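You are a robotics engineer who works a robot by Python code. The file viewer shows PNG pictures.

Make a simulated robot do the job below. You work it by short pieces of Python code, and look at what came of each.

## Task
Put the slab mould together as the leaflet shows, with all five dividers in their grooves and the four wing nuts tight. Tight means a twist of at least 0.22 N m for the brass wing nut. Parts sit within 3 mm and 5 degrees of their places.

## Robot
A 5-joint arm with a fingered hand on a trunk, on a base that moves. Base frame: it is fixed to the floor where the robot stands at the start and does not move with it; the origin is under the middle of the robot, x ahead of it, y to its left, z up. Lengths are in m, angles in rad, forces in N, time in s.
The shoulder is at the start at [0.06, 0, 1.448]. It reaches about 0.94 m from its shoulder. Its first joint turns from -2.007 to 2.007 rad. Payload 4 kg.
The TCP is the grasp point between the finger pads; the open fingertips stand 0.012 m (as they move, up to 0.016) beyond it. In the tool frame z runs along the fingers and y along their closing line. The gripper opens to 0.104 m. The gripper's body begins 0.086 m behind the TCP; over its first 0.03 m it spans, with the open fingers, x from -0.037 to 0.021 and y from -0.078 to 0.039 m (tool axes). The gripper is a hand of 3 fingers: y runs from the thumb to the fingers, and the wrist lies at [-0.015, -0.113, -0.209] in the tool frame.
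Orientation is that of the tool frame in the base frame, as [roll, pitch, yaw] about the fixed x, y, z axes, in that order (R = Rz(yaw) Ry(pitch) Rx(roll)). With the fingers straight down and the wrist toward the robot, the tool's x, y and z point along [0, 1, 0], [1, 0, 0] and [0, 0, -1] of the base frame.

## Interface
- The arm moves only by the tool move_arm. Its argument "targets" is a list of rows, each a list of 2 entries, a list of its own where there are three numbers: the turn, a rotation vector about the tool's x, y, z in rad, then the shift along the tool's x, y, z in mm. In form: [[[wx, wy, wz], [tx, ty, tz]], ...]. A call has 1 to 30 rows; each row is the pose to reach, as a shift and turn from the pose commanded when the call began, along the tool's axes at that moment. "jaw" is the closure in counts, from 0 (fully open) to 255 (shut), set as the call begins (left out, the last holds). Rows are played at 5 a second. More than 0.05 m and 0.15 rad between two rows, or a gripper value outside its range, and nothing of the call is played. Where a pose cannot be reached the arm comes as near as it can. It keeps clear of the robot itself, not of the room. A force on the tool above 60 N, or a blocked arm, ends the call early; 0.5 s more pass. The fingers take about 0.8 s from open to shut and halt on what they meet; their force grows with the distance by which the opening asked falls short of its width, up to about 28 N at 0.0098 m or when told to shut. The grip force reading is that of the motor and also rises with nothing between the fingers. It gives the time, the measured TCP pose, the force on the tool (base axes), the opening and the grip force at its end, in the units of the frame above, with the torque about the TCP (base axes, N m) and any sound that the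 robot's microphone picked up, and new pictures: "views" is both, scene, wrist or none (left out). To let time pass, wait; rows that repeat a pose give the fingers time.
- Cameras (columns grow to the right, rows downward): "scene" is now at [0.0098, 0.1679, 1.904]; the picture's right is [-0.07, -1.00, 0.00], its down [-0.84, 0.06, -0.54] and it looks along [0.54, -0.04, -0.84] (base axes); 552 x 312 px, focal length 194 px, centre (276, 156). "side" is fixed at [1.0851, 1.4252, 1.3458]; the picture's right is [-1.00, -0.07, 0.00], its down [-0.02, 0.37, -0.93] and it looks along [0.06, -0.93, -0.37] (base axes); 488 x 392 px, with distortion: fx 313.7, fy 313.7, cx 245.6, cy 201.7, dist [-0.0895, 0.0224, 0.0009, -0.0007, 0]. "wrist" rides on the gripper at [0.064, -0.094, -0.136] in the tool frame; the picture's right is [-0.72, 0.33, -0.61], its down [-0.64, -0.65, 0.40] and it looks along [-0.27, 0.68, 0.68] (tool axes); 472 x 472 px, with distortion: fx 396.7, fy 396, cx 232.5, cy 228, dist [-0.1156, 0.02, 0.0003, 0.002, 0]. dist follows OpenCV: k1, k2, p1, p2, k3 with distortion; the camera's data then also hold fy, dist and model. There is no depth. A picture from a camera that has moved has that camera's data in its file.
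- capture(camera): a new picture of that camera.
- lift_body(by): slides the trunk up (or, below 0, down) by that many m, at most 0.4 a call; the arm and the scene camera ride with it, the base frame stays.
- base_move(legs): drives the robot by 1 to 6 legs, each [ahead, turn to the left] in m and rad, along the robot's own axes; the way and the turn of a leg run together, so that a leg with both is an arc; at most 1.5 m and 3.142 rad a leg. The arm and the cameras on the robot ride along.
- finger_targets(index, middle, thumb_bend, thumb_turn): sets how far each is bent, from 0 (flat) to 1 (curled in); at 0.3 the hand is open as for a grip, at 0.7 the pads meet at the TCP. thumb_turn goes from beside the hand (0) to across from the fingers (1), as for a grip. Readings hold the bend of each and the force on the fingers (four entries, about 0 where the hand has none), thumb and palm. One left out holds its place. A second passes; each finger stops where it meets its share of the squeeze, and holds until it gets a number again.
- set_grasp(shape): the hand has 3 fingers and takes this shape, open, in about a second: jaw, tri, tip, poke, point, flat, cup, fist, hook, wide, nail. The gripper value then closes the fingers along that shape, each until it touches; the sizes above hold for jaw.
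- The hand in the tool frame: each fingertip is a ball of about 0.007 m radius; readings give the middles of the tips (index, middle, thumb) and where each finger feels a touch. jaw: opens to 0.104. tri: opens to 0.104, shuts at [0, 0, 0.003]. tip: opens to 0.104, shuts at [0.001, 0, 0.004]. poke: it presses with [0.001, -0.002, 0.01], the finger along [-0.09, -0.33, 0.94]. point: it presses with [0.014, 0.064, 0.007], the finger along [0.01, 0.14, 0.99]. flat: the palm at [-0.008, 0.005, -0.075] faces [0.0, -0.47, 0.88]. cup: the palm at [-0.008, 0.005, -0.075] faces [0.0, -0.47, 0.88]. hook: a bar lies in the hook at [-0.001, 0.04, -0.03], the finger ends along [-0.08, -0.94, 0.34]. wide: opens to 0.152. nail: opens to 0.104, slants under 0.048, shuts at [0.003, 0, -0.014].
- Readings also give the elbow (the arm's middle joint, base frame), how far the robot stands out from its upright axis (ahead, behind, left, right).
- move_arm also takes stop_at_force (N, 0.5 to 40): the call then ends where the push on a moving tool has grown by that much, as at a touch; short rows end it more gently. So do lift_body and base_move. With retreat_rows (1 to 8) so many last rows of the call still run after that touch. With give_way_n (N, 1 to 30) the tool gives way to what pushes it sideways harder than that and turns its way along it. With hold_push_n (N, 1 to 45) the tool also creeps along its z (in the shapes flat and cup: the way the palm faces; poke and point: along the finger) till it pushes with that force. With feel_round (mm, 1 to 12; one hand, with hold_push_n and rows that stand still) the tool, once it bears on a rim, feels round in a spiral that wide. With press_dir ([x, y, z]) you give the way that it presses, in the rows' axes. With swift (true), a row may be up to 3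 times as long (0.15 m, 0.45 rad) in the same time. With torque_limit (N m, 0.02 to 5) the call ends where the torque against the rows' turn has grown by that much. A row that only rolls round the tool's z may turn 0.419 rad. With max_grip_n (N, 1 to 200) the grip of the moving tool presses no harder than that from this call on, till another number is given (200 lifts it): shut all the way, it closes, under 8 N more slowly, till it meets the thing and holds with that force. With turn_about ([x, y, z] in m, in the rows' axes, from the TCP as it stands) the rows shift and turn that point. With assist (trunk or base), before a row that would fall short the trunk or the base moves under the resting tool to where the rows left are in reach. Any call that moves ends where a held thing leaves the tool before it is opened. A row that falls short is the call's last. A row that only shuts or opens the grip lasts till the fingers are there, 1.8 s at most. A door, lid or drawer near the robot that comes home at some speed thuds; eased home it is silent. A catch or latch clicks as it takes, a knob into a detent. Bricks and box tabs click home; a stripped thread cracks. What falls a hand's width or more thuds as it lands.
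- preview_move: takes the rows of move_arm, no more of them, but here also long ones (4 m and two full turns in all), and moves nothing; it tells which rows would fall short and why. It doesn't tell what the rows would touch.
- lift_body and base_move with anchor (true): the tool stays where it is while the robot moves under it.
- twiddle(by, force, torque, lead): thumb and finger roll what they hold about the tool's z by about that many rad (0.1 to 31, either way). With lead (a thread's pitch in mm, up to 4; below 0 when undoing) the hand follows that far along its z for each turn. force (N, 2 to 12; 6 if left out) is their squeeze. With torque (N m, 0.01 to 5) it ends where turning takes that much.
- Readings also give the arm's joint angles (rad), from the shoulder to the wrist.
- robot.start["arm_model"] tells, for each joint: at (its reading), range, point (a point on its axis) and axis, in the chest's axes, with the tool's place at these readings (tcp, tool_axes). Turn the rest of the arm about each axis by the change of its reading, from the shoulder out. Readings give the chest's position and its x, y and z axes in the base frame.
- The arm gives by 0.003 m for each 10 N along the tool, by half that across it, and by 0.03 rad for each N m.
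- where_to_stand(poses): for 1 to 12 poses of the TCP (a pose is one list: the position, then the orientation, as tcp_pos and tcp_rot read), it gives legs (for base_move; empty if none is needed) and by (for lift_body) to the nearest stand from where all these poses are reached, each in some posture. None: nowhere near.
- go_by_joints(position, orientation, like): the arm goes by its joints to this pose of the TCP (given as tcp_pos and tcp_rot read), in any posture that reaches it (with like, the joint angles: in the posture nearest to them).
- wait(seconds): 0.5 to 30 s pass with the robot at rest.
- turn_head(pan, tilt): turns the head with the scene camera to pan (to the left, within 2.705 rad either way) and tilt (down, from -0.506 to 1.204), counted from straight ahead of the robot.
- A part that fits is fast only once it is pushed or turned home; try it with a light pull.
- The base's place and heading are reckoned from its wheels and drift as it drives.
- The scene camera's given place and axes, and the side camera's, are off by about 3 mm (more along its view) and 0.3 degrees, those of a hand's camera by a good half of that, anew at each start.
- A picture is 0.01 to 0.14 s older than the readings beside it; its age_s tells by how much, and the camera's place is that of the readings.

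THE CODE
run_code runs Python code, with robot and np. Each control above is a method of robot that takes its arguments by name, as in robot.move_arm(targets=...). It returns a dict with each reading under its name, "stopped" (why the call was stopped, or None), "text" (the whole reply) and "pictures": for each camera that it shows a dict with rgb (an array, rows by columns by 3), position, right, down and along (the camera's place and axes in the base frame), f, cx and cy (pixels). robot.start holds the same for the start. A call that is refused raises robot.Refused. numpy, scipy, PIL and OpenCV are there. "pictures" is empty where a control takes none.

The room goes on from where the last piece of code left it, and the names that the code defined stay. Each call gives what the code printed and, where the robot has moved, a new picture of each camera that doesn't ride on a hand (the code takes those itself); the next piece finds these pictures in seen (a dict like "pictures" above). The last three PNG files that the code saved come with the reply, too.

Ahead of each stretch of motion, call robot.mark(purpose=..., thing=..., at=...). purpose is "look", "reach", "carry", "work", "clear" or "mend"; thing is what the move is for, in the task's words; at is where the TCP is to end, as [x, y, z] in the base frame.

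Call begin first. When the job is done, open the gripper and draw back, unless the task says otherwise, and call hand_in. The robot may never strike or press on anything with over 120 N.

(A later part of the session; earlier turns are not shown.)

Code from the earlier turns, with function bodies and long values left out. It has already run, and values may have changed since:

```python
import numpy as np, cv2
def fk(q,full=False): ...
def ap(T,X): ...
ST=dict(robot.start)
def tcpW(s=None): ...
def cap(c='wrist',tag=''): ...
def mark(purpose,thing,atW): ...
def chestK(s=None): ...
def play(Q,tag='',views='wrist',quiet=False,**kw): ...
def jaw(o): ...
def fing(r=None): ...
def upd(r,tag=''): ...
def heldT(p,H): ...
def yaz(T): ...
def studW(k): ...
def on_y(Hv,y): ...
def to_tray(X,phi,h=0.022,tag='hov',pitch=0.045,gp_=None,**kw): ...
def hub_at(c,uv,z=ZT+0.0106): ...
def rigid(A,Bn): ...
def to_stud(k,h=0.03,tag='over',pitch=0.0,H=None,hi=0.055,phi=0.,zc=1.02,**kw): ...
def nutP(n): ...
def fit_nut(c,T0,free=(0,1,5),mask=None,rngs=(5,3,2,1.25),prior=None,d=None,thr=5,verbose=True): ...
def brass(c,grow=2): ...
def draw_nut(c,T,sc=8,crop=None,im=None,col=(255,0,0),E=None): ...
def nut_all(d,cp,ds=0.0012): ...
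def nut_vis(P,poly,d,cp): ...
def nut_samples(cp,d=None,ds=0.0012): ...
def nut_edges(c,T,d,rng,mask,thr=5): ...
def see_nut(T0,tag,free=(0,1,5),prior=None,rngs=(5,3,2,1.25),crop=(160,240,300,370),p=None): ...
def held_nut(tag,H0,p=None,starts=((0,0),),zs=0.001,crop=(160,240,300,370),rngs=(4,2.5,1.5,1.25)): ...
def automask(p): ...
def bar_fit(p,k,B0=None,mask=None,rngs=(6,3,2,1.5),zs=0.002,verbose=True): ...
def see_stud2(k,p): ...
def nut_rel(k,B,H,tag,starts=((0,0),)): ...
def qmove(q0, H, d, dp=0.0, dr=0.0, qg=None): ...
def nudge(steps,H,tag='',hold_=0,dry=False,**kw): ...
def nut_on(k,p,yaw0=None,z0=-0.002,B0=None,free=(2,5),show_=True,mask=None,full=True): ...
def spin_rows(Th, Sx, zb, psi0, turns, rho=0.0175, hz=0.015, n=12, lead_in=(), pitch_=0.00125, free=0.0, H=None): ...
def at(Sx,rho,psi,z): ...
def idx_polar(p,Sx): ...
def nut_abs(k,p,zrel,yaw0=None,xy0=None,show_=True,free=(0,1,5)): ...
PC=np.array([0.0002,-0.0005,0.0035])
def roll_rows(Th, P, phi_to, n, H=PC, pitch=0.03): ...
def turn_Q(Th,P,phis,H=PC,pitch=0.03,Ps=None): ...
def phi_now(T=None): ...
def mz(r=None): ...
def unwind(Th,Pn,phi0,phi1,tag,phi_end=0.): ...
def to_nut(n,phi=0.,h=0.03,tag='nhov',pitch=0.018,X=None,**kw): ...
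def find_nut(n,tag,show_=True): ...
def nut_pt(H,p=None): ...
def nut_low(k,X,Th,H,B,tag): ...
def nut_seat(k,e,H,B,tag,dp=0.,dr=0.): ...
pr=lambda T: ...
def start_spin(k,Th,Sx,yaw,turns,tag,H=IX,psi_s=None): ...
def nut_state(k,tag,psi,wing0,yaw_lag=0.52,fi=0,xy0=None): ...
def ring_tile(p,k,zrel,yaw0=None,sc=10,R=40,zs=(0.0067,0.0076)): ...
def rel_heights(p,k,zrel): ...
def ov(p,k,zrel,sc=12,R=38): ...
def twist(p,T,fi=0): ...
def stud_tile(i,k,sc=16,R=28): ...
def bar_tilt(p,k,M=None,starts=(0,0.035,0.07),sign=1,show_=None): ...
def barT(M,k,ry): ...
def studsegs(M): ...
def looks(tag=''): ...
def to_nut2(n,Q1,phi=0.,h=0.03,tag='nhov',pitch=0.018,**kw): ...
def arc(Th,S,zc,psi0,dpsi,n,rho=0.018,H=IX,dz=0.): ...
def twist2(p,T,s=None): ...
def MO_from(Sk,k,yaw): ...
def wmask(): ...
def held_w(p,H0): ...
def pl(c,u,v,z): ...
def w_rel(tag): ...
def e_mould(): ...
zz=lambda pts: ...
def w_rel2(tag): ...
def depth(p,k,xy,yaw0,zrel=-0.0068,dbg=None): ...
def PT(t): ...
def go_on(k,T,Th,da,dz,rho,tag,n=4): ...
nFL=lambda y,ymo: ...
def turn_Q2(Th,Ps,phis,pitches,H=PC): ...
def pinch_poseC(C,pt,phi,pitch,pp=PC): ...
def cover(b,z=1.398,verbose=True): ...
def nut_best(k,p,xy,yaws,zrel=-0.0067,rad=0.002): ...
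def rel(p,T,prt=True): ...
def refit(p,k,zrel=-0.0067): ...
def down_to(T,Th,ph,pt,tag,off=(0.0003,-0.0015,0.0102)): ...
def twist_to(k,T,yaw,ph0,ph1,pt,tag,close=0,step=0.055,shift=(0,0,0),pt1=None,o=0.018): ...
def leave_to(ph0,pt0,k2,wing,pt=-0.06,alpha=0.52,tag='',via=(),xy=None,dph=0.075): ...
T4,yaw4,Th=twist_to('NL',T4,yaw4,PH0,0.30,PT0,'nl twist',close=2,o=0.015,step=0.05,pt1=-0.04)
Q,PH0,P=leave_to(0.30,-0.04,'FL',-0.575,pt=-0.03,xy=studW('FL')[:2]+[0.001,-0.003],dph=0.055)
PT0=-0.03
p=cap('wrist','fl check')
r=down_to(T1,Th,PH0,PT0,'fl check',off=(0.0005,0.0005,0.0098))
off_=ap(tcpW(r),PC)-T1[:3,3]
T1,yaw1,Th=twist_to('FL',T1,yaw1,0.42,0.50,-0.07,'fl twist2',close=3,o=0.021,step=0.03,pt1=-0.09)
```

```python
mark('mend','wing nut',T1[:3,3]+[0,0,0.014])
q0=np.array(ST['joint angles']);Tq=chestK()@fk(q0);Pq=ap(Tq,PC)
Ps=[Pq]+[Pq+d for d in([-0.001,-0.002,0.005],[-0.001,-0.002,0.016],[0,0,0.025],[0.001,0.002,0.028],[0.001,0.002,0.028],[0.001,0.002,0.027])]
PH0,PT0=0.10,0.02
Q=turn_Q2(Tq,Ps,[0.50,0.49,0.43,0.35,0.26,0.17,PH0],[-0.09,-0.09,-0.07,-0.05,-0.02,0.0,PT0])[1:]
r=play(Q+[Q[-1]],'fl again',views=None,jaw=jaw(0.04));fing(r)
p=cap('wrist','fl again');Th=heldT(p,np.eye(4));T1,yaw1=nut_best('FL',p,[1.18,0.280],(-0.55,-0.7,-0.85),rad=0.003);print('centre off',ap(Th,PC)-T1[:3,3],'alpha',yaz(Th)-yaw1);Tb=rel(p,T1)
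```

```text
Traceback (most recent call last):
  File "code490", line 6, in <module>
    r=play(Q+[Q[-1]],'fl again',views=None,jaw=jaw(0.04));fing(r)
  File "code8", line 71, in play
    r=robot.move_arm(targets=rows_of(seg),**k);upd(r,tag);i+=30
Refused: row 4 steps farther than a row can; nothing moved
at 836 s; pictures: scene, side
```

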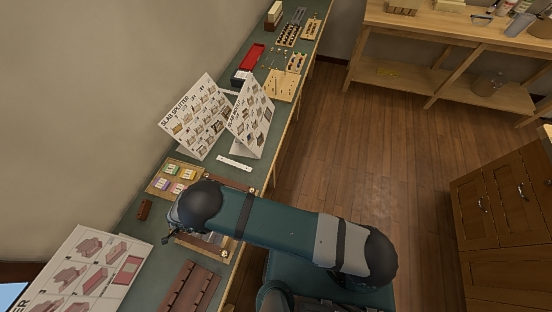

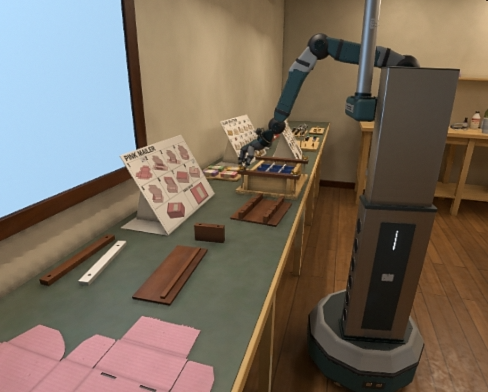

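```python
Ps=[Pq]+[Pq+d for d in([-0.001,-0.002,0.005],[-0.001,-0.002,0.016],[0,0,0.025],[0.001,0.002,0.028],[0.001,0.002,0.028],[0.001,0.002,0.028],[0.001,0.002,0.027])]
Q=turn_Q2(Tq,Ps,[0.50,0.48,0.43,0.365,0.295,0.225,0.155,PH0],[-0.09,-0.09,-0.07,-0.05,-0.03,-0.01,0.005,PT0])[1:]
r=play(Q+[Q[-1]],'fl again',views=None,jaw=jaw(0.04));fing(r)
p=cap('wrist','fl again');Th=heldT(p,np.eye(4));T1,yaw1=nut_best('FL',p,[1.18,0.280],(-0.55,-0.7,-0.85),rad=0.003);print('centre off',ap(Th,PC)-T1[:3,3],'alpha',yaz(Th)-yaw1);Tb=rel(p,T1)
```

```text
t 838.5 stop None | tcpW [1.181  0.2817 1.0052] y [ 0.9976 -0.0655  0.0235] z [ 0.03    0.1011 -0.9944] | F [0.2797 0.1475 0.5   ] M [ 0.0164 -0.0378 -0.01  ] open 0.0406 grip 0.0 | q [-1.511  1.138  1.527 -0.199  0.166] base [ 0.537   0.2801 -1.4454] chest z 1.3984
   >> ["joints allow a turn about the tool's z of: [0.0, 0.0]"]
bend [0.54, 0.93, 0.55, 1.0] ff [0.0, 0.1, 0.1, 0.0, 0.0, 0.1] tips [[-0.0003, 0.0264, 0.0037], [-0.0091, -0.0039, -0.0475], [0.0001, -0.0275, 0.0022]] touch None
nut [1.183  0.2832 0.9644] yaw -0.559 score 86 114
centre off [-0.0021 -0.0005  0.0372] alpha 0.4929226420344012
[(np.int64(74), np.float64(-0.004)), (np.int64(83), np.float64(-0.003)), (np.int64(84), np.float64(-0.002)), (np.int64(78), np.float64(-0.001)), (np.int64(86), np.float64(0.0)), (np.int64(83), np.float64(0.001)), (np.int64(85), np.float64(0.002)), (np.int64(86), np.float64(0.003)), (np.int64(81), np.float64(0.004))]
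given z [array([0.0224, 0.0108, 0.0376]), array([-0.0252, -0.0145,  0.0379])] touch [None, None]
best z [array([0.0224, 0.0108, 0.0376]), array([-0.0252, -0.0145,  0.0379])] touch [None, None]
at 839 s; pictures: scene, side, a.png
```

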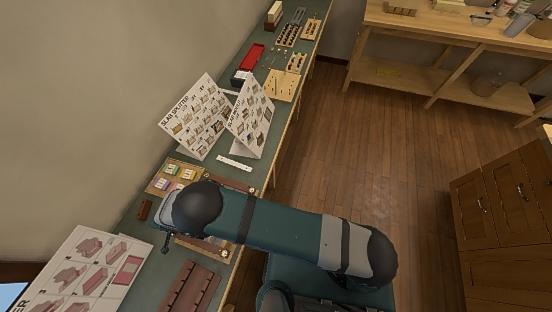

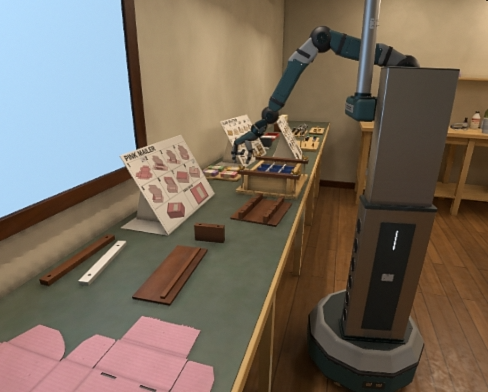

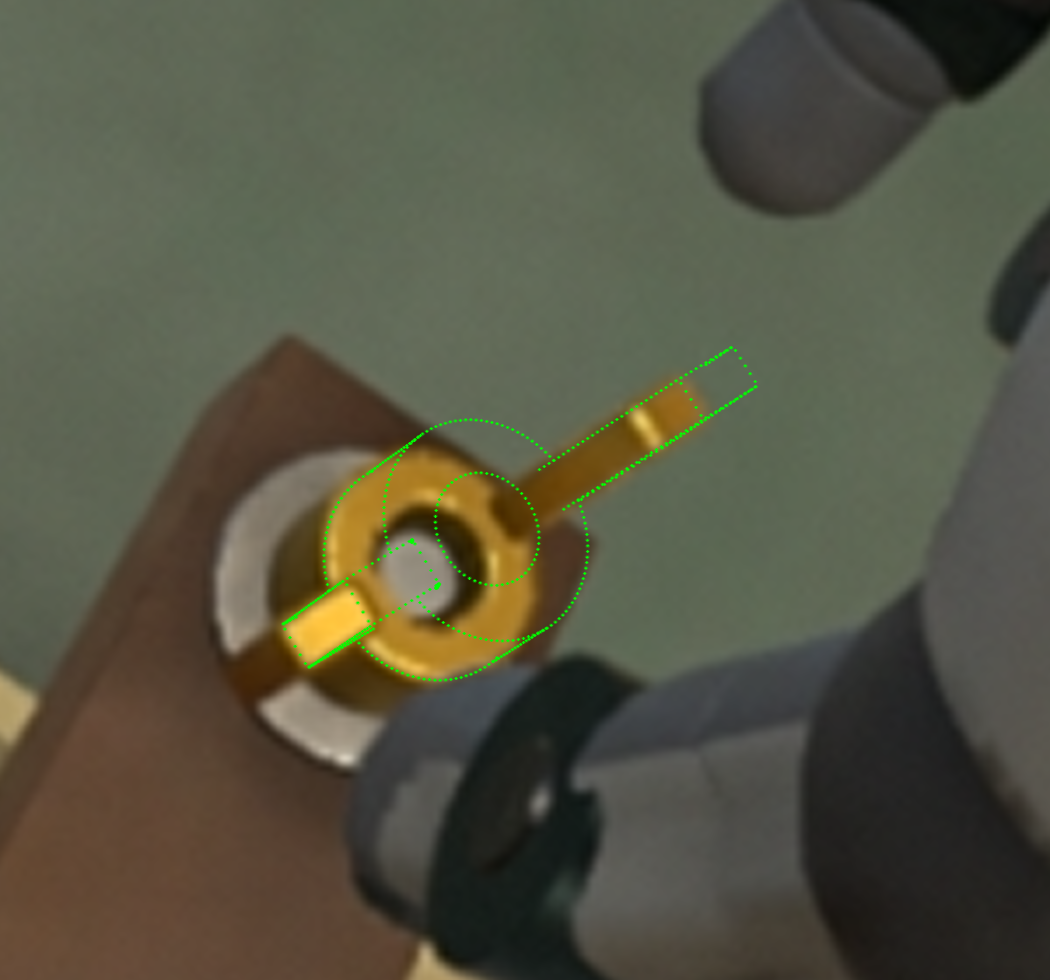

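```python
T1,yaw1=nut_best('FL',p,[1.178,0.286],(-0.55,-0.62),rad=0.002);print('centre off',ap(Th,PC)-T1[:3,3],'alpha',yaz(Th)-yaw1);Tb=rel(p,T1)
```

```text
nut [1.1781 0.286  0.9644] yaw -0.553 score 133 159
centre off [ 0.0028 -0.0033  0.0372] alpha 0.48658946028433
[(np.int64(103), np.float64(-0.004)), (np.int64(113), np.float64(-0.003)), (np.int64(120), np.float64(-0.002)), (np.int64(125), np.float64(-0.001)), (np.int64(133), np.float64(0.0)), (np.int64(132), np.float64(0.001)), (np.int64(125), np.float64(0.002)), (np.int64(115), np.float64(0.003)), (np.int64(108), np.float64(0.004))]
given z [array([0.0281, 0.0108, 0.0376]), array([-0.0197, -0.0142,  0.0379])] touch [None, None]
best z [array([0.0281, 0.0108, 0.0376]), array([-0.0197, -0.0142,  0.0379])] touch [None, None]
at 839 s; pictures: a.png
```

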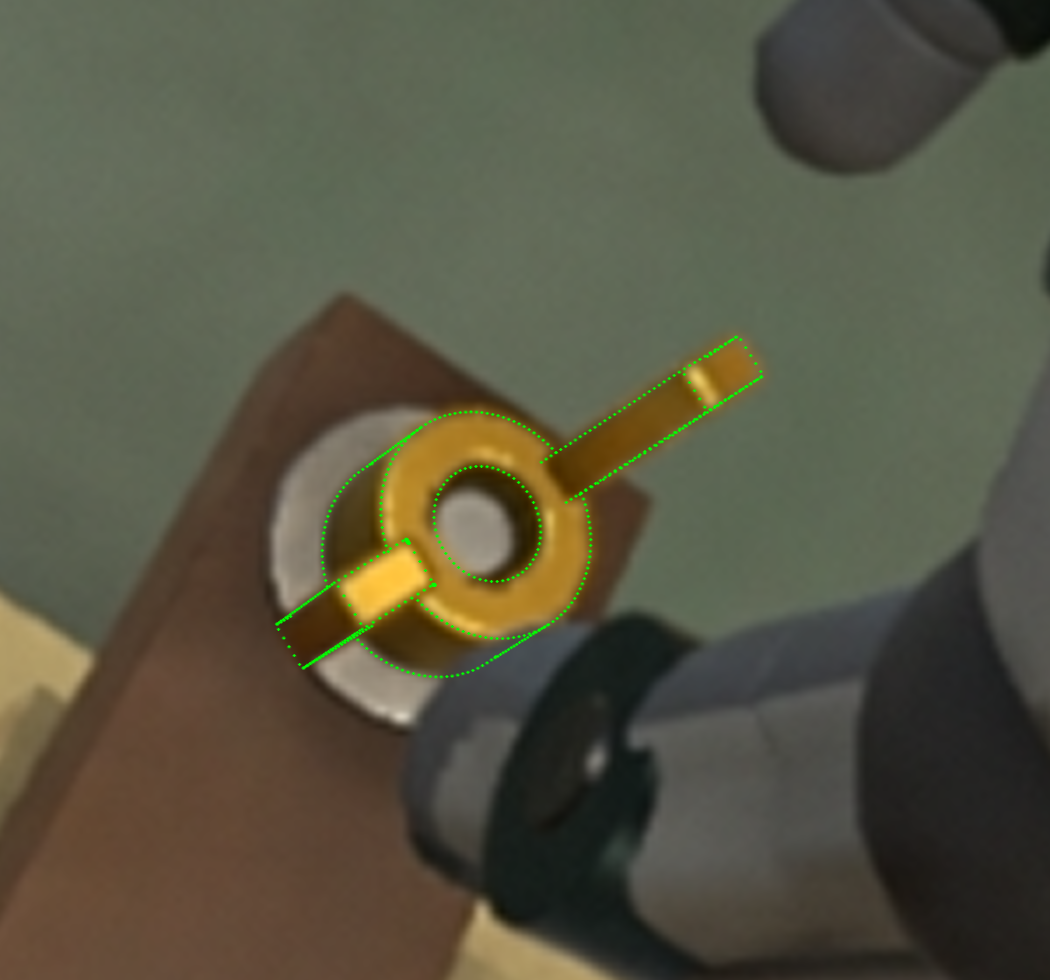

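```python
r=down_to(T1,Th,PH0,PT0,'fl again',off=(-0.0005,0.0008,0.0098))
off_=ap(tcpW(r),PC)-T1[:3,3]
assert not r['stopped'] and np.hypot(*(off_[:2]-[-0.001,0.0005]))<0.0025 and max(r['finger forces'])<3
T1,yaw1,Th=twist_to('FL',T1,yaw1,PH0,0.36,PT0,'fl twist3',close=2,o=0.0175,step=0.05,pt1=-0.03,shift=(np.array([-0.001,0.0008,0.0095])-off_)*0.6)
print('n',26.41-0.553-yaw1)
```

```text
>> ["joints allow a turn about the tool's z of: [0.0, 0.0]"]
centre off [-0.001   0.0004  0.0089] touch None [0.0, 0.0, 0.0, 0.0, 0.0, 0.1] None
t 842.9 stop None | tcpW [1.1784 0.2876 0.9777] y [ 0.925  -0.3791 -0.0249] z [ 0.1102  0.3306 -0.9373] | F [ 3.6957 -2.1264  1.4   ] M [-0.051   0.0017  0.28  ] open 0.0197 grip 5.5 | q [-1.503  1.21   1.529 -0.298  0.567] base [ 0.537   0.2801 -1.4454] chest z 1.3984
   >> ['mean force: [2.69, -2.16, 1.52]', 'touch: [[-0.0014, 0.0191, -0.0049], -, [-0.0025, -0.0138, 0.0032]]', "joints allow a turn about the tool's z of: [0.0, 0.0]"]
bend [0.63, 0.95, 0.63, 1.0] ff [9.5, 0.1, 0.0, 0.1, 8.5, 0.0] tips [[0.0, 0.0158, 0.0052], [-0.0096, -0.0039, -0.0506], [-0.0071, -0.0146, 0.0027]] touch [[-0.0014, 0.0191, -0.0049], None, [-0.0025, -0.0138, 0.0032]]
nut [1.1779 0.2868 0.9644] yaw -0.578 score 104 147
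turned 0.026 alpha 0.189 centre off [0.0007 0.0016 0.0098]
twist by wrist torque 0.279
[(np.int64(100), np.float64(-0.004)), (np.int64(111), np.float64(-0.003)), (np.int64(111), np.float64(-0.002)), (np.int64(111), np.float64(-0.001)), (np.int64(104), np.float64(0.0)), (np.int64(104), np.float64(0.001)), (np.int64(94), np.float64(0.002)), (np.int64(87), np.float64(0.003)), (np.int64(85), np.float64(0.004))]
given z [array([0.0156, 0.0052, 0.0077]), array([-0.0128, -0.0079,  0.0084])] touch [array([0.02  , 0.0011, 0.0166]), array([-0.0129, -0.0034,  0.0095])]
best z [array([0.0138, 0.0051, 0.0107]), array([-0.0147, -0.008 ,  0.0114])] touch [array([0.0182, 0.001 , 0.0196]), array([-0.0147, -0.0034,  0.0125])]
n 26.435177398619558
at 843 s; pictures: scene, side, a.png
```

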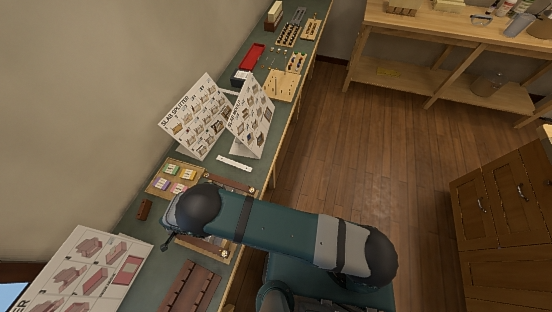

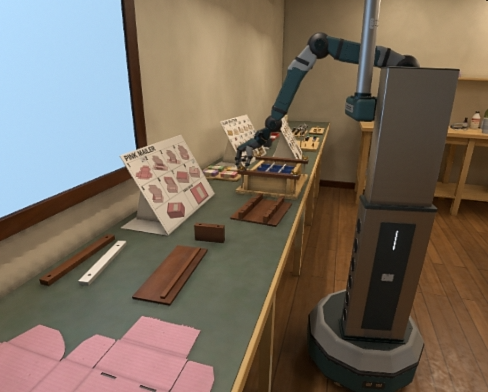

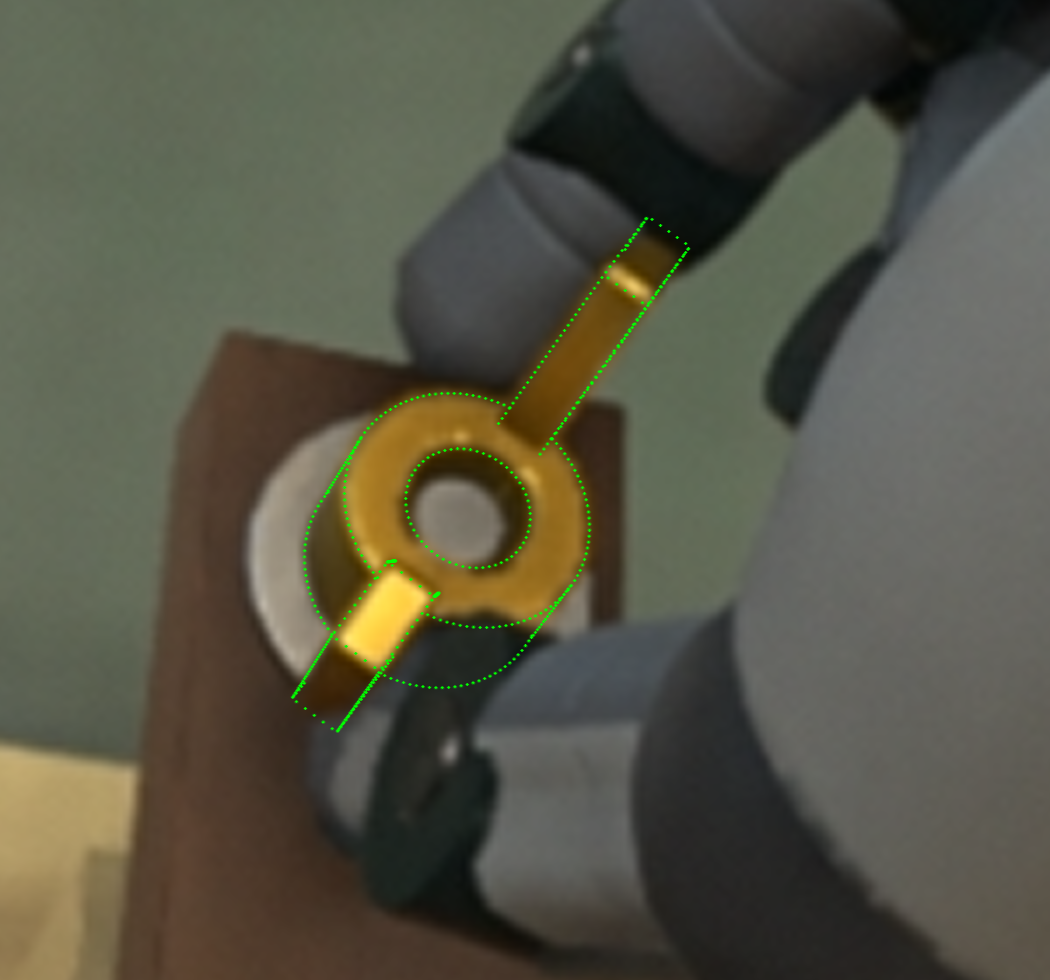

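```python
T1,yaw1,Th=twist_to('FL',T1,yaw1,0.36,0.52,-0.03,'fl twist4',step=0.035,pt1=-0.07,shift=(-0.0005,0,-0.0005))
print('n',26.41-0.553-yaw1)
```

```text
t 844.8 stop None | tcpW [1.1784 0.2878 0.9789] y [ 0.8437 -0.5327 -0.0659] z [ 0.2126  0.4444 -0.8703] | F [ 5.4554 -1.7345  3.5   ] M [-0.0788  0.0478  0.55  ] open 0.0192 grip 3.2 | q [-1.499  1.218  1.569 -0.391  0.805] base [ 0.537   0.28   -1.4454] chest z 1.3984
   >> ['mean force: [5.44, -2.93, 3.07]', 'touch: [[-0.0003, 0.0202, -0.0032], -, [-0.0072, -0.0132, 0.0034]]', "joints allow a turn about the tool's z of: [0.0, 0.0]"]
bend [0.6, 0.97, 0.63, 1.0] ff [15.4, 0.1, 0.0, 0.0, 14.5, 0.1] tips [[0.0023, 0.0189, 0.0048], [-0.0077, -0.0041, -0.0531], [-0.0103, -0.0126, 0.0007]] touch [[-0.0003, 0.0202, -0.0032], None, [-0.0072, -0.0132, 0.0034]]
nut [1.1784 0.286  0.9644] yaw -0.571 score 100 141
turned -0.008 alpha 0.006 centre off [0.0009 0.0035 0.0109]
twist by wrist torque 0.540
[(np.int64(92), np.float64(-0.004)), (np.int64(97), np.float64(-0.003)), (np.int64(100), np.float64(-0.002)), (np.int64(95), np.float64(-0.001)), (np.int64(100), np.float64(0.0)), (np.int64(95), np.float64(0.001)), (np.int64(89), np.float64(0.002)), (np.int64(83), np.float64(0.003)), (np.int64(79), np.float64(0.004))]
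given z [array([0.0182, 0.006 , 0.0095]), array([-0.0133, -0.0071,  0.009 ])] touch [array([ 0.0199, -0.0001,  0.0151]), array([-0.014 , -0.0031,  0.0082])]
best z [array([0.0171, 0.0059, 0.0115]), array([-0.0144, -0.0073,  0.011 ])] touch [array([ 0.0188, -0.0002,  0.0171]), array([-0.0151, -0.0033,  0.0102])]
n 26.427627438363974
at 845 s; pictures: scene, side, a.png
```

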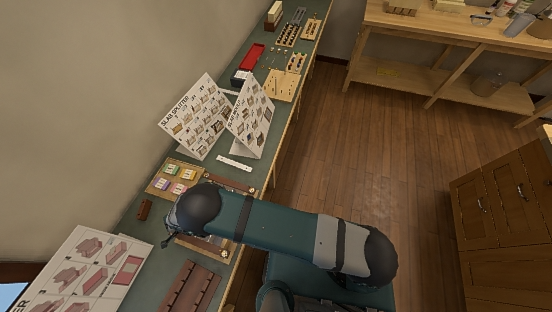

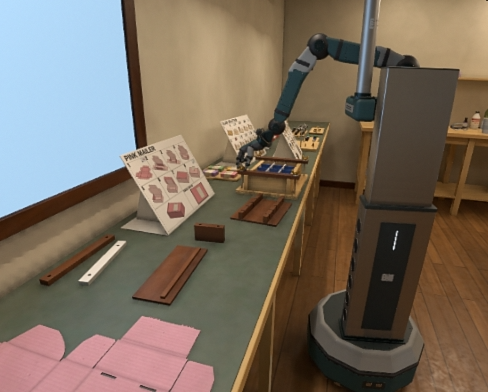

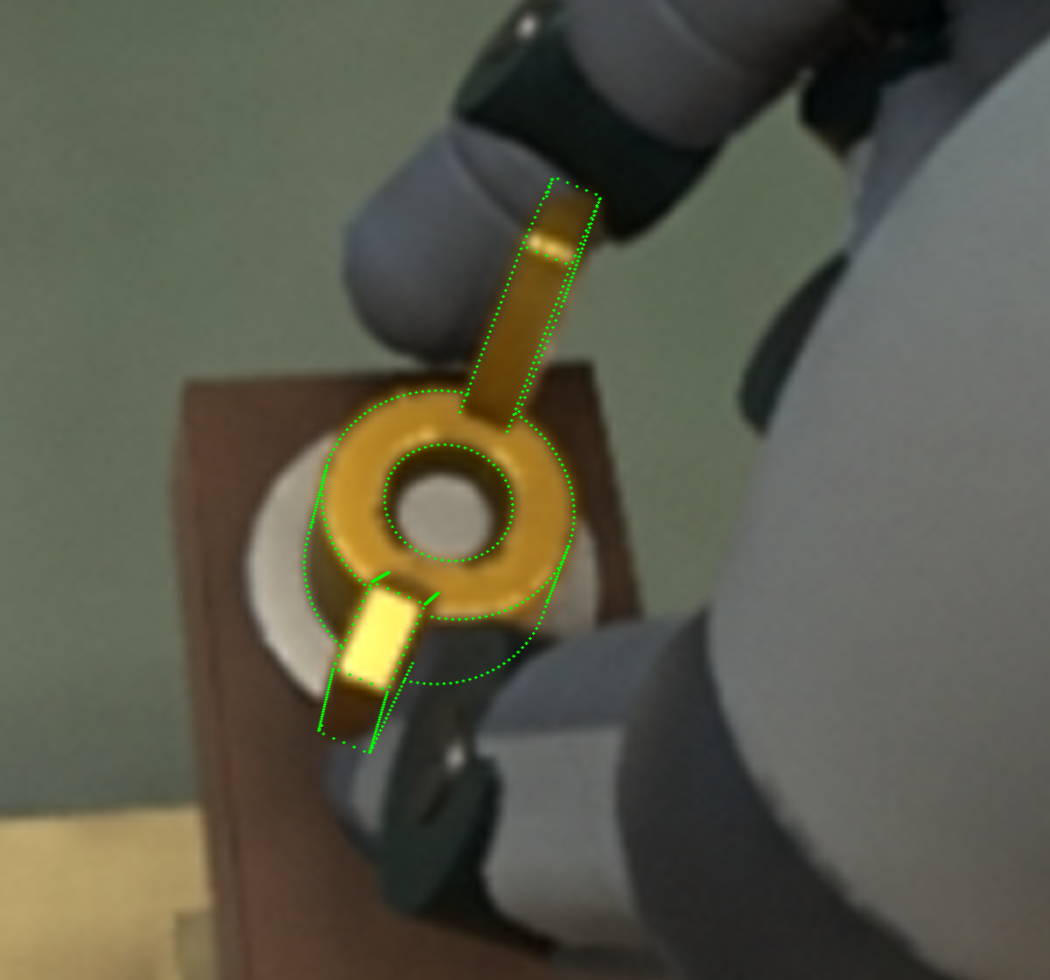

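```python
r=robot.wait(seconds=1.5);upd(r,'fl hold');print(mz(r),r['finger forces'],[l for l in r['text'].split('\n') if l.split(':')[0] not in robot.start])
# the mould turned about its near right corner in the slip
Q,PH0,P=leave_to(0.52,-0.07,'NL',-0.345,pt=0.02,xy=T4[:2,3]+[-0.002,0.002],dph=0.065,alpha=0.50);PT0=0.02
mark('reach','wing nut',P-[0,0,0.025])
r=play(Q+[Q[-1]],'nl last',views=None,jaw=jaw(0.04));fing(r)
p=cap('wrist','nl last');Th=heldT(p,np.eye(4));T4,yaw4=nut_best('NL',p,P[:2],(-0.28,-0.4),rad=0.003);print('centre off',ap(Th,PC)-T4[:3,3],'alpha',yaz(Th)-yaw4);Tb=rel(p,T4)
```

```text
0.4399999999999994 [12.7, 0.0, 0.1, 0.0, 12.8, 0.1] ['mean force: [5.27, -3.12, 2.88]', 'touch: [[-0.0001, 0.0204, -0.0012], -, [-0.0067, -0.0131, 0.0031]]']
phi 0.0077983306291116656 rows 15 lowest tip on the way 1.0023483989470132
t 849.6 stop None | tcpW [0.9336 0.2983 1.0045] y [0.9878 0.1551 0.0156] z [ 0.0146  0.0074 -0.9999] | F [ 0.2969  0.6571 -1.    ] M [0.0099 0.0016 0.01  ] open 0.0413 grip 0.1 | q [-1.607  0.944  2.347 -0.813  0.009] base [ 0.537   0.2801 -1.4454] chest z 1.3984
   >> ["joints allow a turn about the tool's z of: [0.0, 0.0]"]
bend [0.54, 0.93, 0.54, 1.0] ff [0.1, 0.1, 0.0, 0.1, 0.1, 0.0] tips [[-0.0007, 0.0266, 0.0044], [-0.0082, -0.0029, -0.0475], [0.0, -0.0279, 0.0031]] touch None
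nut [0.9345 0.3    0.9644] yaw -0.301 score 130 166
centre off [-0.0016 -0.0017  0.0367] alpha 0.45622589800918445
[(np.int64(107), np.float64(-0.004)), (np.int64(116), np.float64(-0.003)), (np.int64(118), np.float64(-0.002)), (np.int64(124), np.float64(-0.001)), (np.int64(130), np.float64(0.0)), (np.int64(135), np.float64(0.001)), (np.int64(128), np.float64(0.002)), (np.int64(116), np.float64(0.003)), (np.int64(105), np.float64(0.004))]
given z [array([0.0237, 0.0091, 0.0362]), array([-0.0255, -0.0143,  0.0366])] touch [None, None]
best z [array([0.0244, 0.009 , 0.0352]), array([-0.0248, -0.0144,  0.0356])] touch [None, None]
at 850 s; pictures: scene, side, a.png
```

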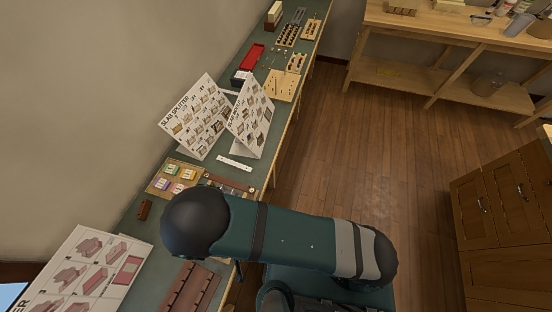

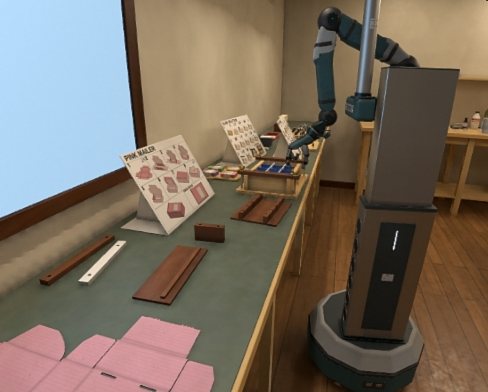

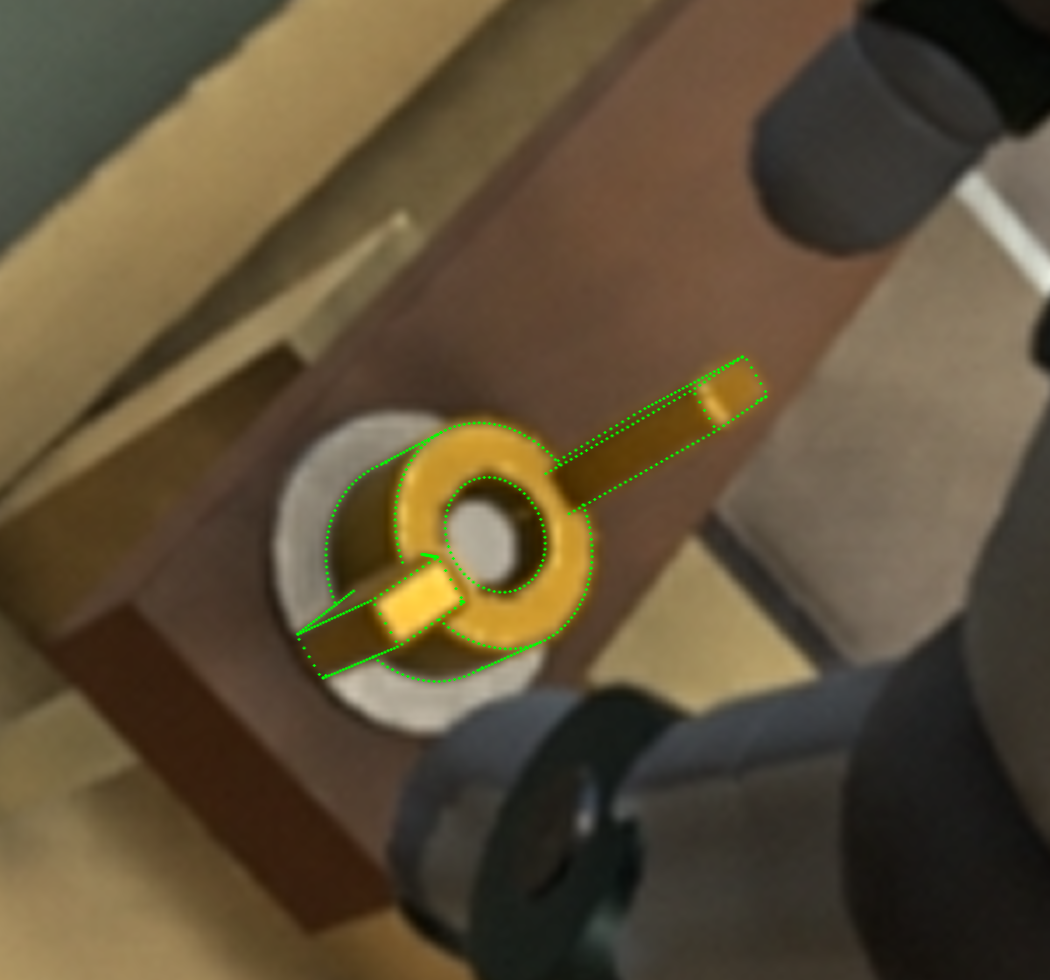

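```python
r=down_to(T4,Th,PH0,PT0,'nl last',off=(0.0,0.0008,0.0102))
off_=ap(tcpW(r),PC)-T4[:3,3]
assert not r['stopped'] and np.hypot(*(off_[:2]-[-0.001,0.0005]))<0.0025 and max(r['finger forces'])<3
T4,yaw4,Th=twist_to('NL',T4,yaw4,PH0,0.39,PT0,'nl twist2',close=2,o=0.0175,step=0.05,pt1=-0.03,shift=(np.array([-0.001,0.0008,0.0095])-off_)*0.6)
```

```text
>> ["joints allow a turn about the tool's z of: [0.0, 0.0]"]
centre off [-0.002   0.0006  0.0099] touch None [0.1, 0.0, 0.0, 0.0, 0.0, 0.0] None
t 854.3 stop None | tcpW [0.9357 0.3017 0.9829] y [ 0.9392 -0.3425 -0.0238] z [ 0.1064  0.3561 -0.9284] | F [ 3.5142  8.1817 15.3   ] M [-0.3122  0.1106  0.5   ] open 0.0168 grip 0.5 | q [-1.569  1.079  2.321 -0.972  0.606] base [ 0.537   0.2801 -1.4454] chest z 1.3991
   >> ['mean force: [4.15, 5.22, 14.03]', 'touch: [[0.0006, 0.0154, -0.0033], -, [-0.01, -0.0072, 0.0062]]', "joints allow a turn about the tool's z of: [0.0, 0.0]"]
bend [0.67, 0.94, 0.64, 1.0] ff [19.8, 0.0, 0.0, 0.1, 36.0, 0.0] tips [[0.0021, 0.0124, 0.0028], [-0.0096, -0.0049, -0.0492], [-0.0096, -0.0065, -0.001]] touch [[0.0006, 0.0154, -0.0033], None, [-0.01, -0.0072, 0.0062]]
nut [0.9335 0.301  0.9644] yaw -0.334 score 54 86
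turned 0.033 alpha -0.016 centre off [0.0028 0.0022 0.015 ]
twist by wrist torque 0.514
[(np.int64(55), np.float64(-0.004)), (np.int64(57), np.float64(-0.003)), (np.int64(55), np.float64(-0.002)), (np.int64(56), np.float64(-0.001)), (np.int64(54), np.float64(0.0)), (np.int64(56), np.float64(0.001)), (np.int64(53), np.float64(0.002)), (np.int64(53), np.float64(0.003)), (np.int64(51), np.float64(0.004))]
given z [array([0.0148, 0.0043, 0.016 ]), array([-0.0043, -0.0077,  0.0156])] touch [array([0.0179, 0.0005, 0.0211]), array([-0.0051, -0.0054,  0.0088])]
best z [array([0.0133, 0.0041, 0.019 ]), array([-0.006 , -0.0076,  0.0186])] touch [array([0.0163, 0.0003, 0.0241]), array([-0.0068, -0.0053,  0.0118])]
at 854 s; pictures: scene, side, a.png
```

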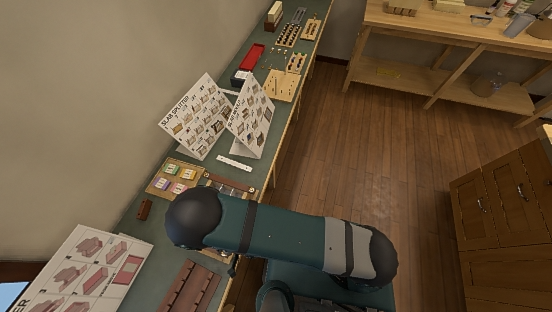

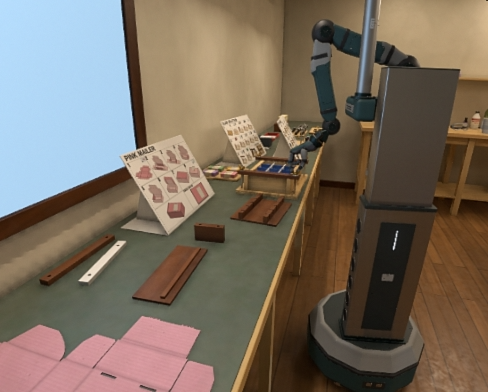

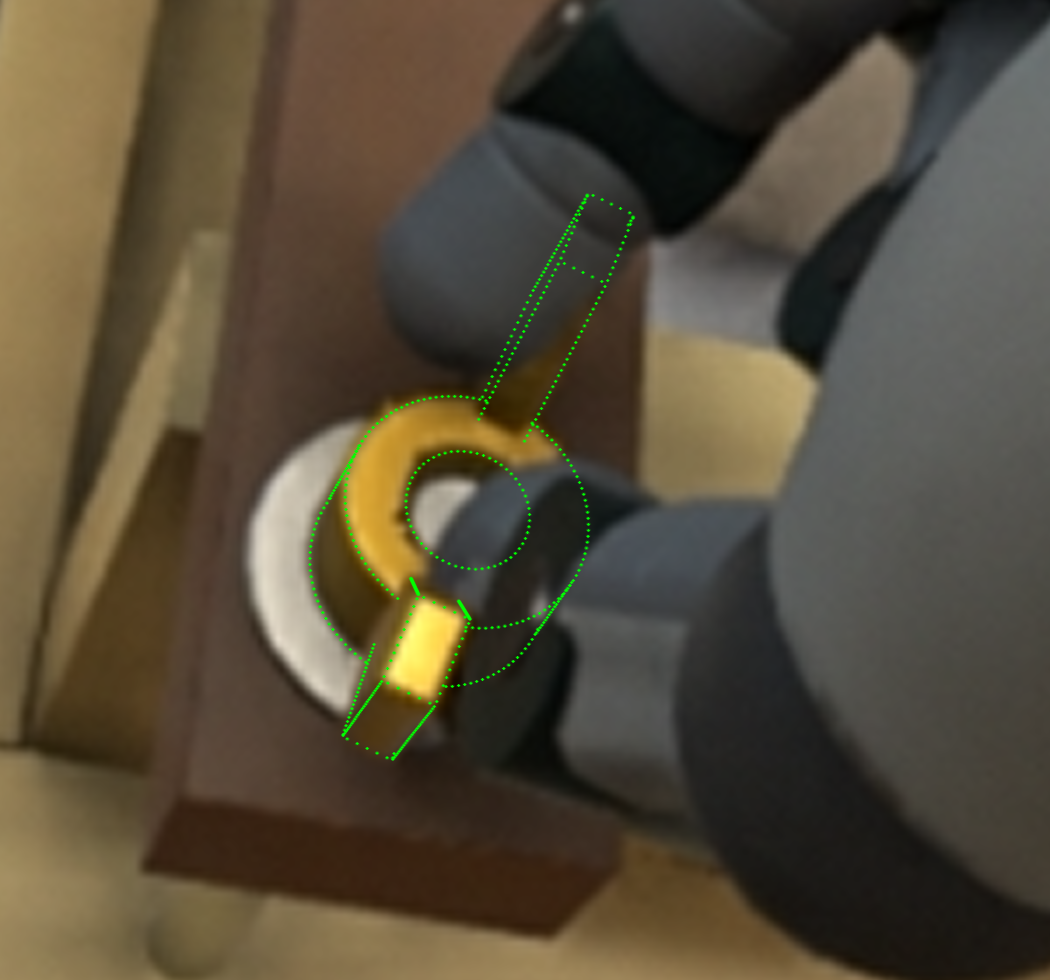

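```python
Q,PH0,P=leave_to(0.39,-0.03,'NR',-0.515,pt=0.0,xy=np.array([0.917,0.0128]),dph=0.07,alpha=0.50);PT0=0.0
mark('reach','wing nut',P-[0,0,0.025])
r=play(Q+[Q[-1]],'nr last',views=None,jaw=jaw(0.04));fing(r)
p=cap('wrist','nr last');Th=heldT(p,np.eye(4));T3,yaw3=nut_best('NR',p,P[:2],(-0.45,-0.58),rad=0.003);print('centre off',ap(Th,PC)-T3[:3,3],'alpha',yaz(Th)-yaw3);Tb=rel(p,T3)
```

```text
phi -0.3924823281349764 rows 17 lowest tip on the way 1.0020159483279443
t 858.1 stop None | tcpW [0.9141 0.0122 0.9999] y [ 0.9999 -0.0158 -0.0015] z [-0.0074 -0.3829 -0.9238] | F [-0.6907 -0.114   0.2   ] M [-0.0066 -0.0214 -0.01  ] open 0.0411 grip 0.0 | q [-0.958  0.983  2.288 -0.869 -0.606] base [ 0.537   0.2801 -1.4454] chest z 1.3982
   >> ["joints allow a turn about the tool's z of: [0.0, 0.0]"]
bend [0.54, 0.93, 0.53, 1.0] ff [0.0, 0.0, 0.0, 0.0, 0.0, 0.1] tips [[-0.0003, 0.0268, 0.004], [-0.0092, -0.0037, -0.0472], [0.0001, -0.0283, 0.0026]] touch None
nut [0.9163 0.0121 0.9644] yaw -0.521 score 128 151
centre off [-0.0026 -0.0011  0.0327] alpha 0.5040280173056285
[(np.int64(87), np.float64(-0.004)), (np.int64(91), np.float64(-0.003)), (np.int64(110), np.float64(-0.002)), (np.int64(126), np.float64(-0.001)), (np.int64(128), np.float64(0.0)), (np.int64(130), np.float64(0.001)), (np.int64(123), np.float64(0.002)), (np.int64(107), np.float64(0.003)), (np.int64(89), np.float64(0.004))]
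given z [array([0.0225, 0.0104, 0.0324]), array([-0.0262, -0.0155,  0.0336])] touch [None, None]
best z [array([0.0236, 0.01  , 0.0314]), array([-0.025 , -0.0159,  0.0326])] touch [None, None]
at 858 s; pictures: scene, side, a.png
```

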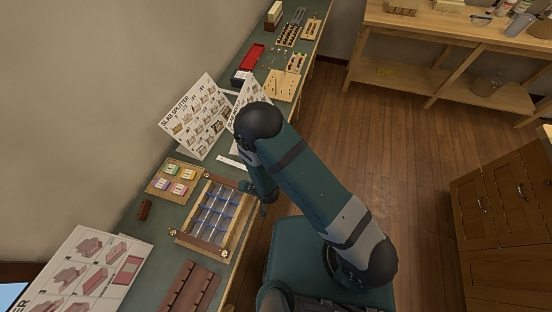

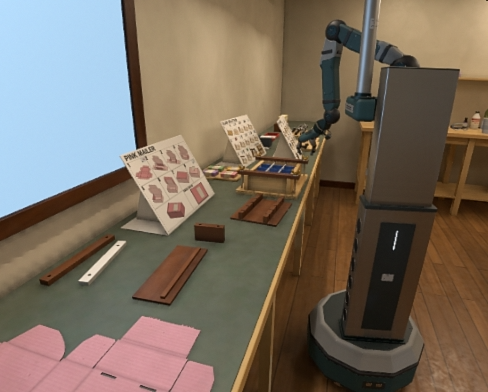

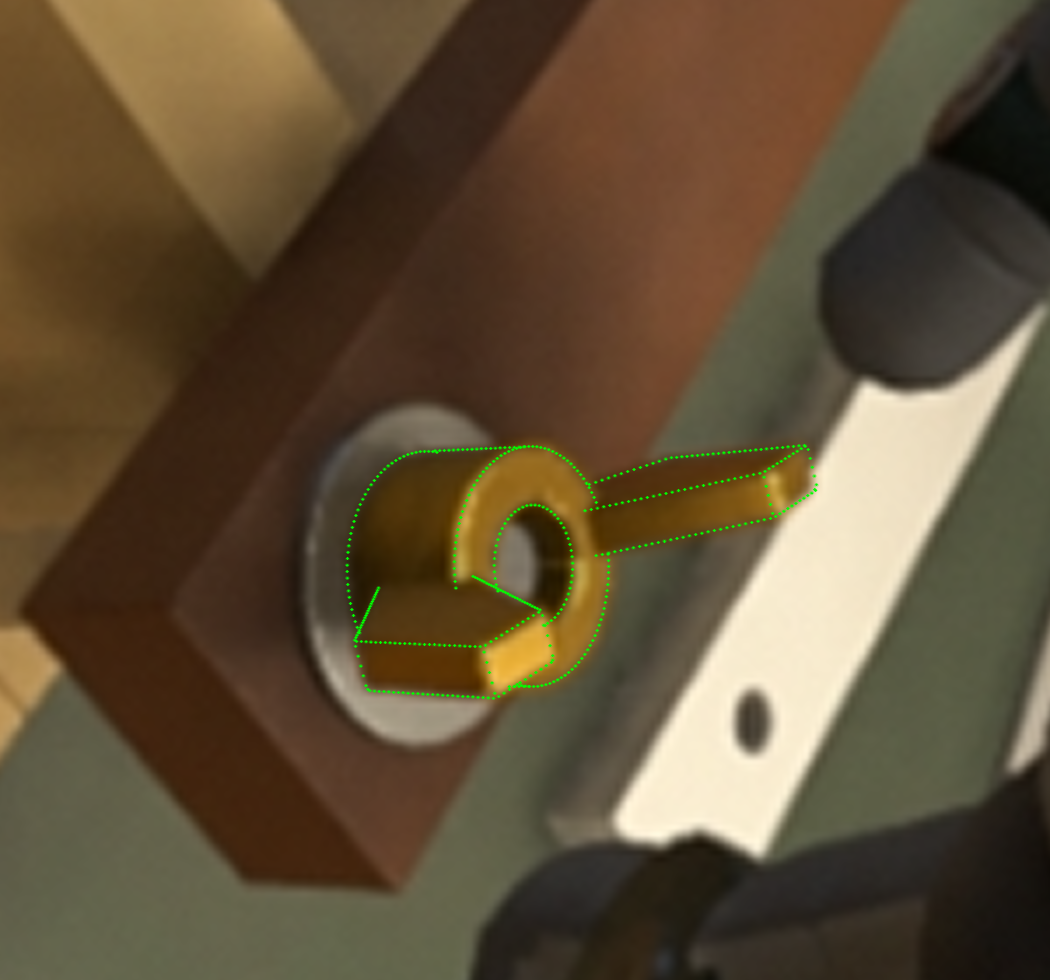

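```python
r=down_to(T3,Th,PH0,PT0,'nr last',off=(-0.0003,-0.0008,0.0098))
off_=ap(tcpW(r),PC)-T3[:3,3]
assert not r['stopped'] and np.hypot(*(off_[:2]-[-0.0005,-0.0008]))<0.0025 and max(r['finger forces'])<3
T3,yaw3,Th=twist_to('NR',T3,yaw3,PH0,-0.05,PT0,'nr twist3',close=2,o=0.017,step=0.05,pt1=0.0,shift=(np.array([-0.0012,-0.0003,0.0092])-off_)*0.6)
```

```text
>> ["joints allow a turn about the tool's z of: [0.0, 0.0]"]
centre off [-0.0004 -0.0014  0.009 ] touch None [0.0, 0.0, 0.0, 0.0, 0.0, 0.1] None
t 862.5 stop None | tcpW [0.9198 0.0158 0.9787] y [ 0.8956 -0.4449  0.0026] z [-0.019  -0.0441 -0.9988] | F [ 3.6967 -1.5181 -0.1   ] M [ 0.0837 -0.0774  0.35  ] open 0.0164 grip 0.3 | q [-0.922  1.019  2.21  -0.735 -0.077] base [ 0.537   0.2801 -1.4454] chest z 1.3982
   >> ['mean force: [1.99, -2.01, 0.44]', 'touch: [[-0.003, 0.0123, 0.0032], -, [-0.0052, -0.0198, -0.0066]]', "joints allow a turn about the tool's z of: [0.0, 0.0]"]
bend [0.66, 0.95, 0.64, 1.0] ff [11.3, 0.0, 0.1, 0.0, 11.0, 0.0] tips [[0.0011, 0.012, 0.0023], [-0.0092, -0.0038, -0.05], [-0.0079, -0.0141, 0.0031]] touch [[-0.003, 0.0123, 0.0032], None, [-0.0052, -0.0198, -0.0066]]
nut [0.9171 0.0139 0.9644] yaw -0.546 score 72 104
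turned 0.025 alpha 0.084 centre off [0.0022 0.0017 0.0106]
twist by wrist torque 0.342
[(np.int64(83), np.float64(-0.004)), (np.int64(91), np.float64(-0.003)), (np.int64(92), np.float64(-0.002)), (np.int64(87), np.float64(-0.001)), (np.int64(72), np.float64(0.0)), (np.int64(64), np.float64(0.001)), (np.int64(63), np.float64(0.002)), (np.int64(56), np.float64(0.003)), (np.int64(55), np.float64(0.004))]
given z [array([0.0133, 0.0046, 0.0118]), array([-0.0119, -0.0066,  0.0114])] touch [array([0.014 , 0.0005, 0.0111]), array([-0.0179, -0.0039,  0.0209])]
best z [array([0.0119, 0.0057, 0.0138]), array([-0.0133, -0.0058,  0.0134])] touch [array([0.0126, 0.0016, 0.0131]), array([-0.0193, -0.0032,  0.0229])]
at 863 s; pictures: scene, side, a.png
```

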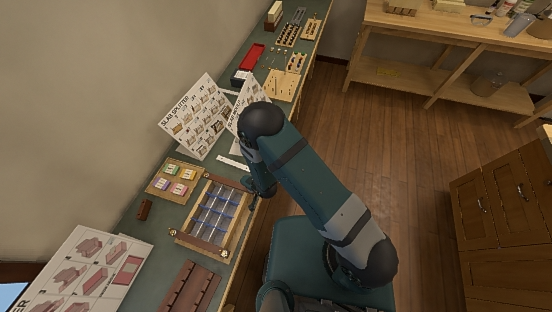

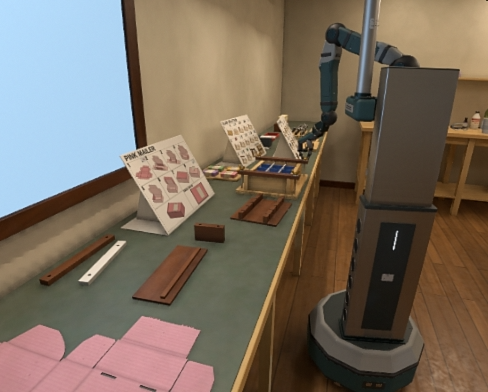

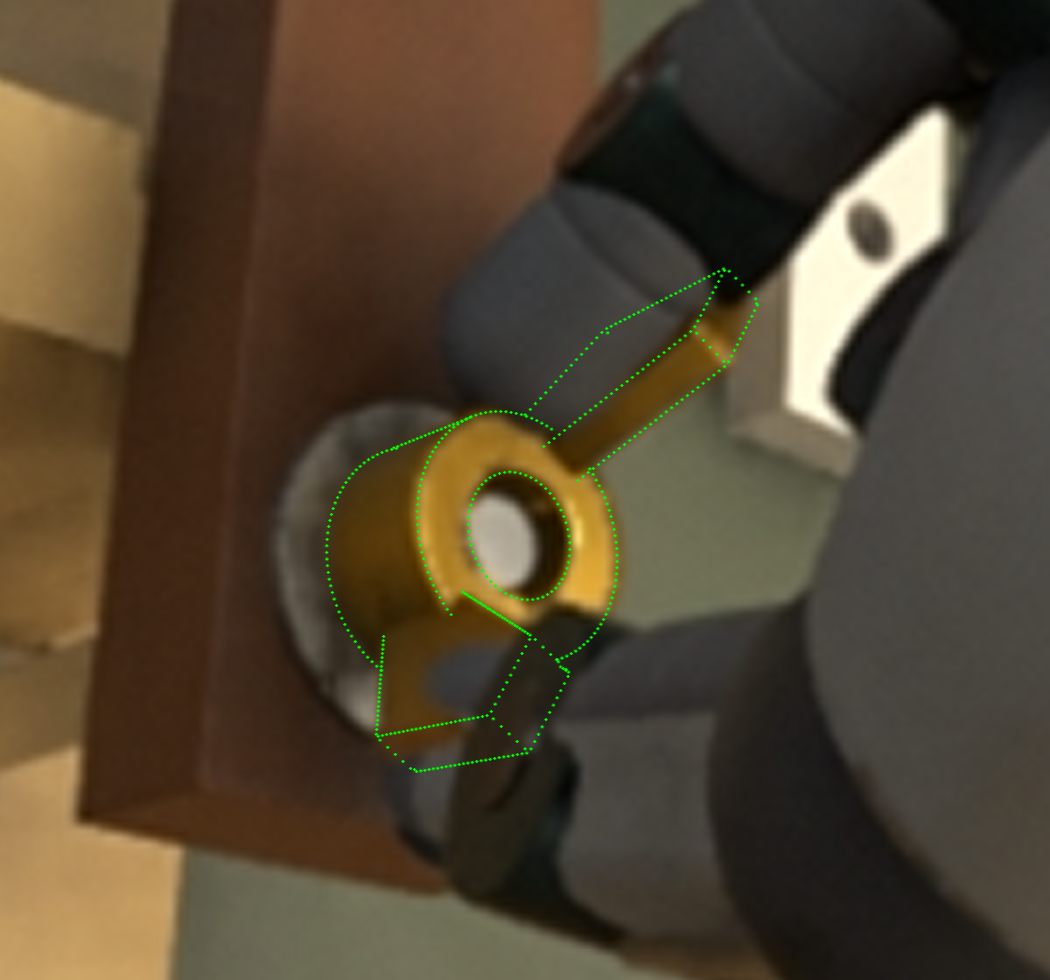

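```python
T3,yaw3,Th=twist_to('NR',T3,yaw3,-0.05,0.07,0.0,'nr twist4',step=0.03,shift=(-0.001,-0.0003,-0.001))
```

```text
t 864.2 stop None | tcpW [0.9197 0.0154 0.9785] y [ 0.803  -0.596   0.0046] z [ 0.0465  0.055  -0.9974] | F [6.9237 1.6499 6.    ] M [ 0.0393 -0.1151  0.43  ] open 0.015 grip 0.7 | q [-0.902  1.028  2.213 -0.754  0.12 ] base [ 0.537   0.2801 -1.4454] chest z 1.3977
   >> ['mean force: [6.61, 1.42, 5.38]', 'touch: [[-0.0008, 0.0134, 0.0024], -, [-0.0052, -0.0176, -0.0066]]', "joints allow a turn about the tool's z of: [0.0, 0.0]"]
bend [0.66, 0.94, 0.64, 1.0] ff [17.3, 0.1, 0.1, 0.0, 11.5, 0.1] tips [[0.0024, 0.0125, 0.004], [-0.009, -0.0031, -0.0495], [-0.0091, -0.0143, 0.0007]] touch [[-0.0008, 0.0134, 0.0024], None, [-0.0052, -0.0176, -0.0066]]
nut [0.917  0.0136 0.9644] yaw -0.640 score 73 109
turned 0.094 alpha 0.002 centre off [0.0023 0.0016 0.0103]
twist by wrist torque 0.430
[(np.int64(79), np.float64(-0.004)), (np.int64(79), np.float64(-0.003)), (np.int64(77), np.float64(-0.002)), (np.int64(76), np.float64(-0.001)), (np.int64(73), np.float64(0.0)), (np.int64(71), np.float64(0.001)), (np.int64(71), np.float64(0.002)), (np.int64(63), np.float64(0.003)), (np.int64(56), np.float64(0.004))]
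given z [array([0.0139, 0.005 , 0.01  ]), array([-0.0129, -0.0068,  0.0123])] touch [array([0.0148, 0.0016, 0.0114]), array([-0.0163, -0.0034,  0.0199])]
best z [array([0.0112, 0.0066, 0.014 ]), array([-0.0154, -0.0056,  0.0163])] touch [array([0.0121, 0.0033, 0.0154]), array([-0.0188, -0.0024,  0.0239])]
at 864 s; pictures: scene, side, a.png
```

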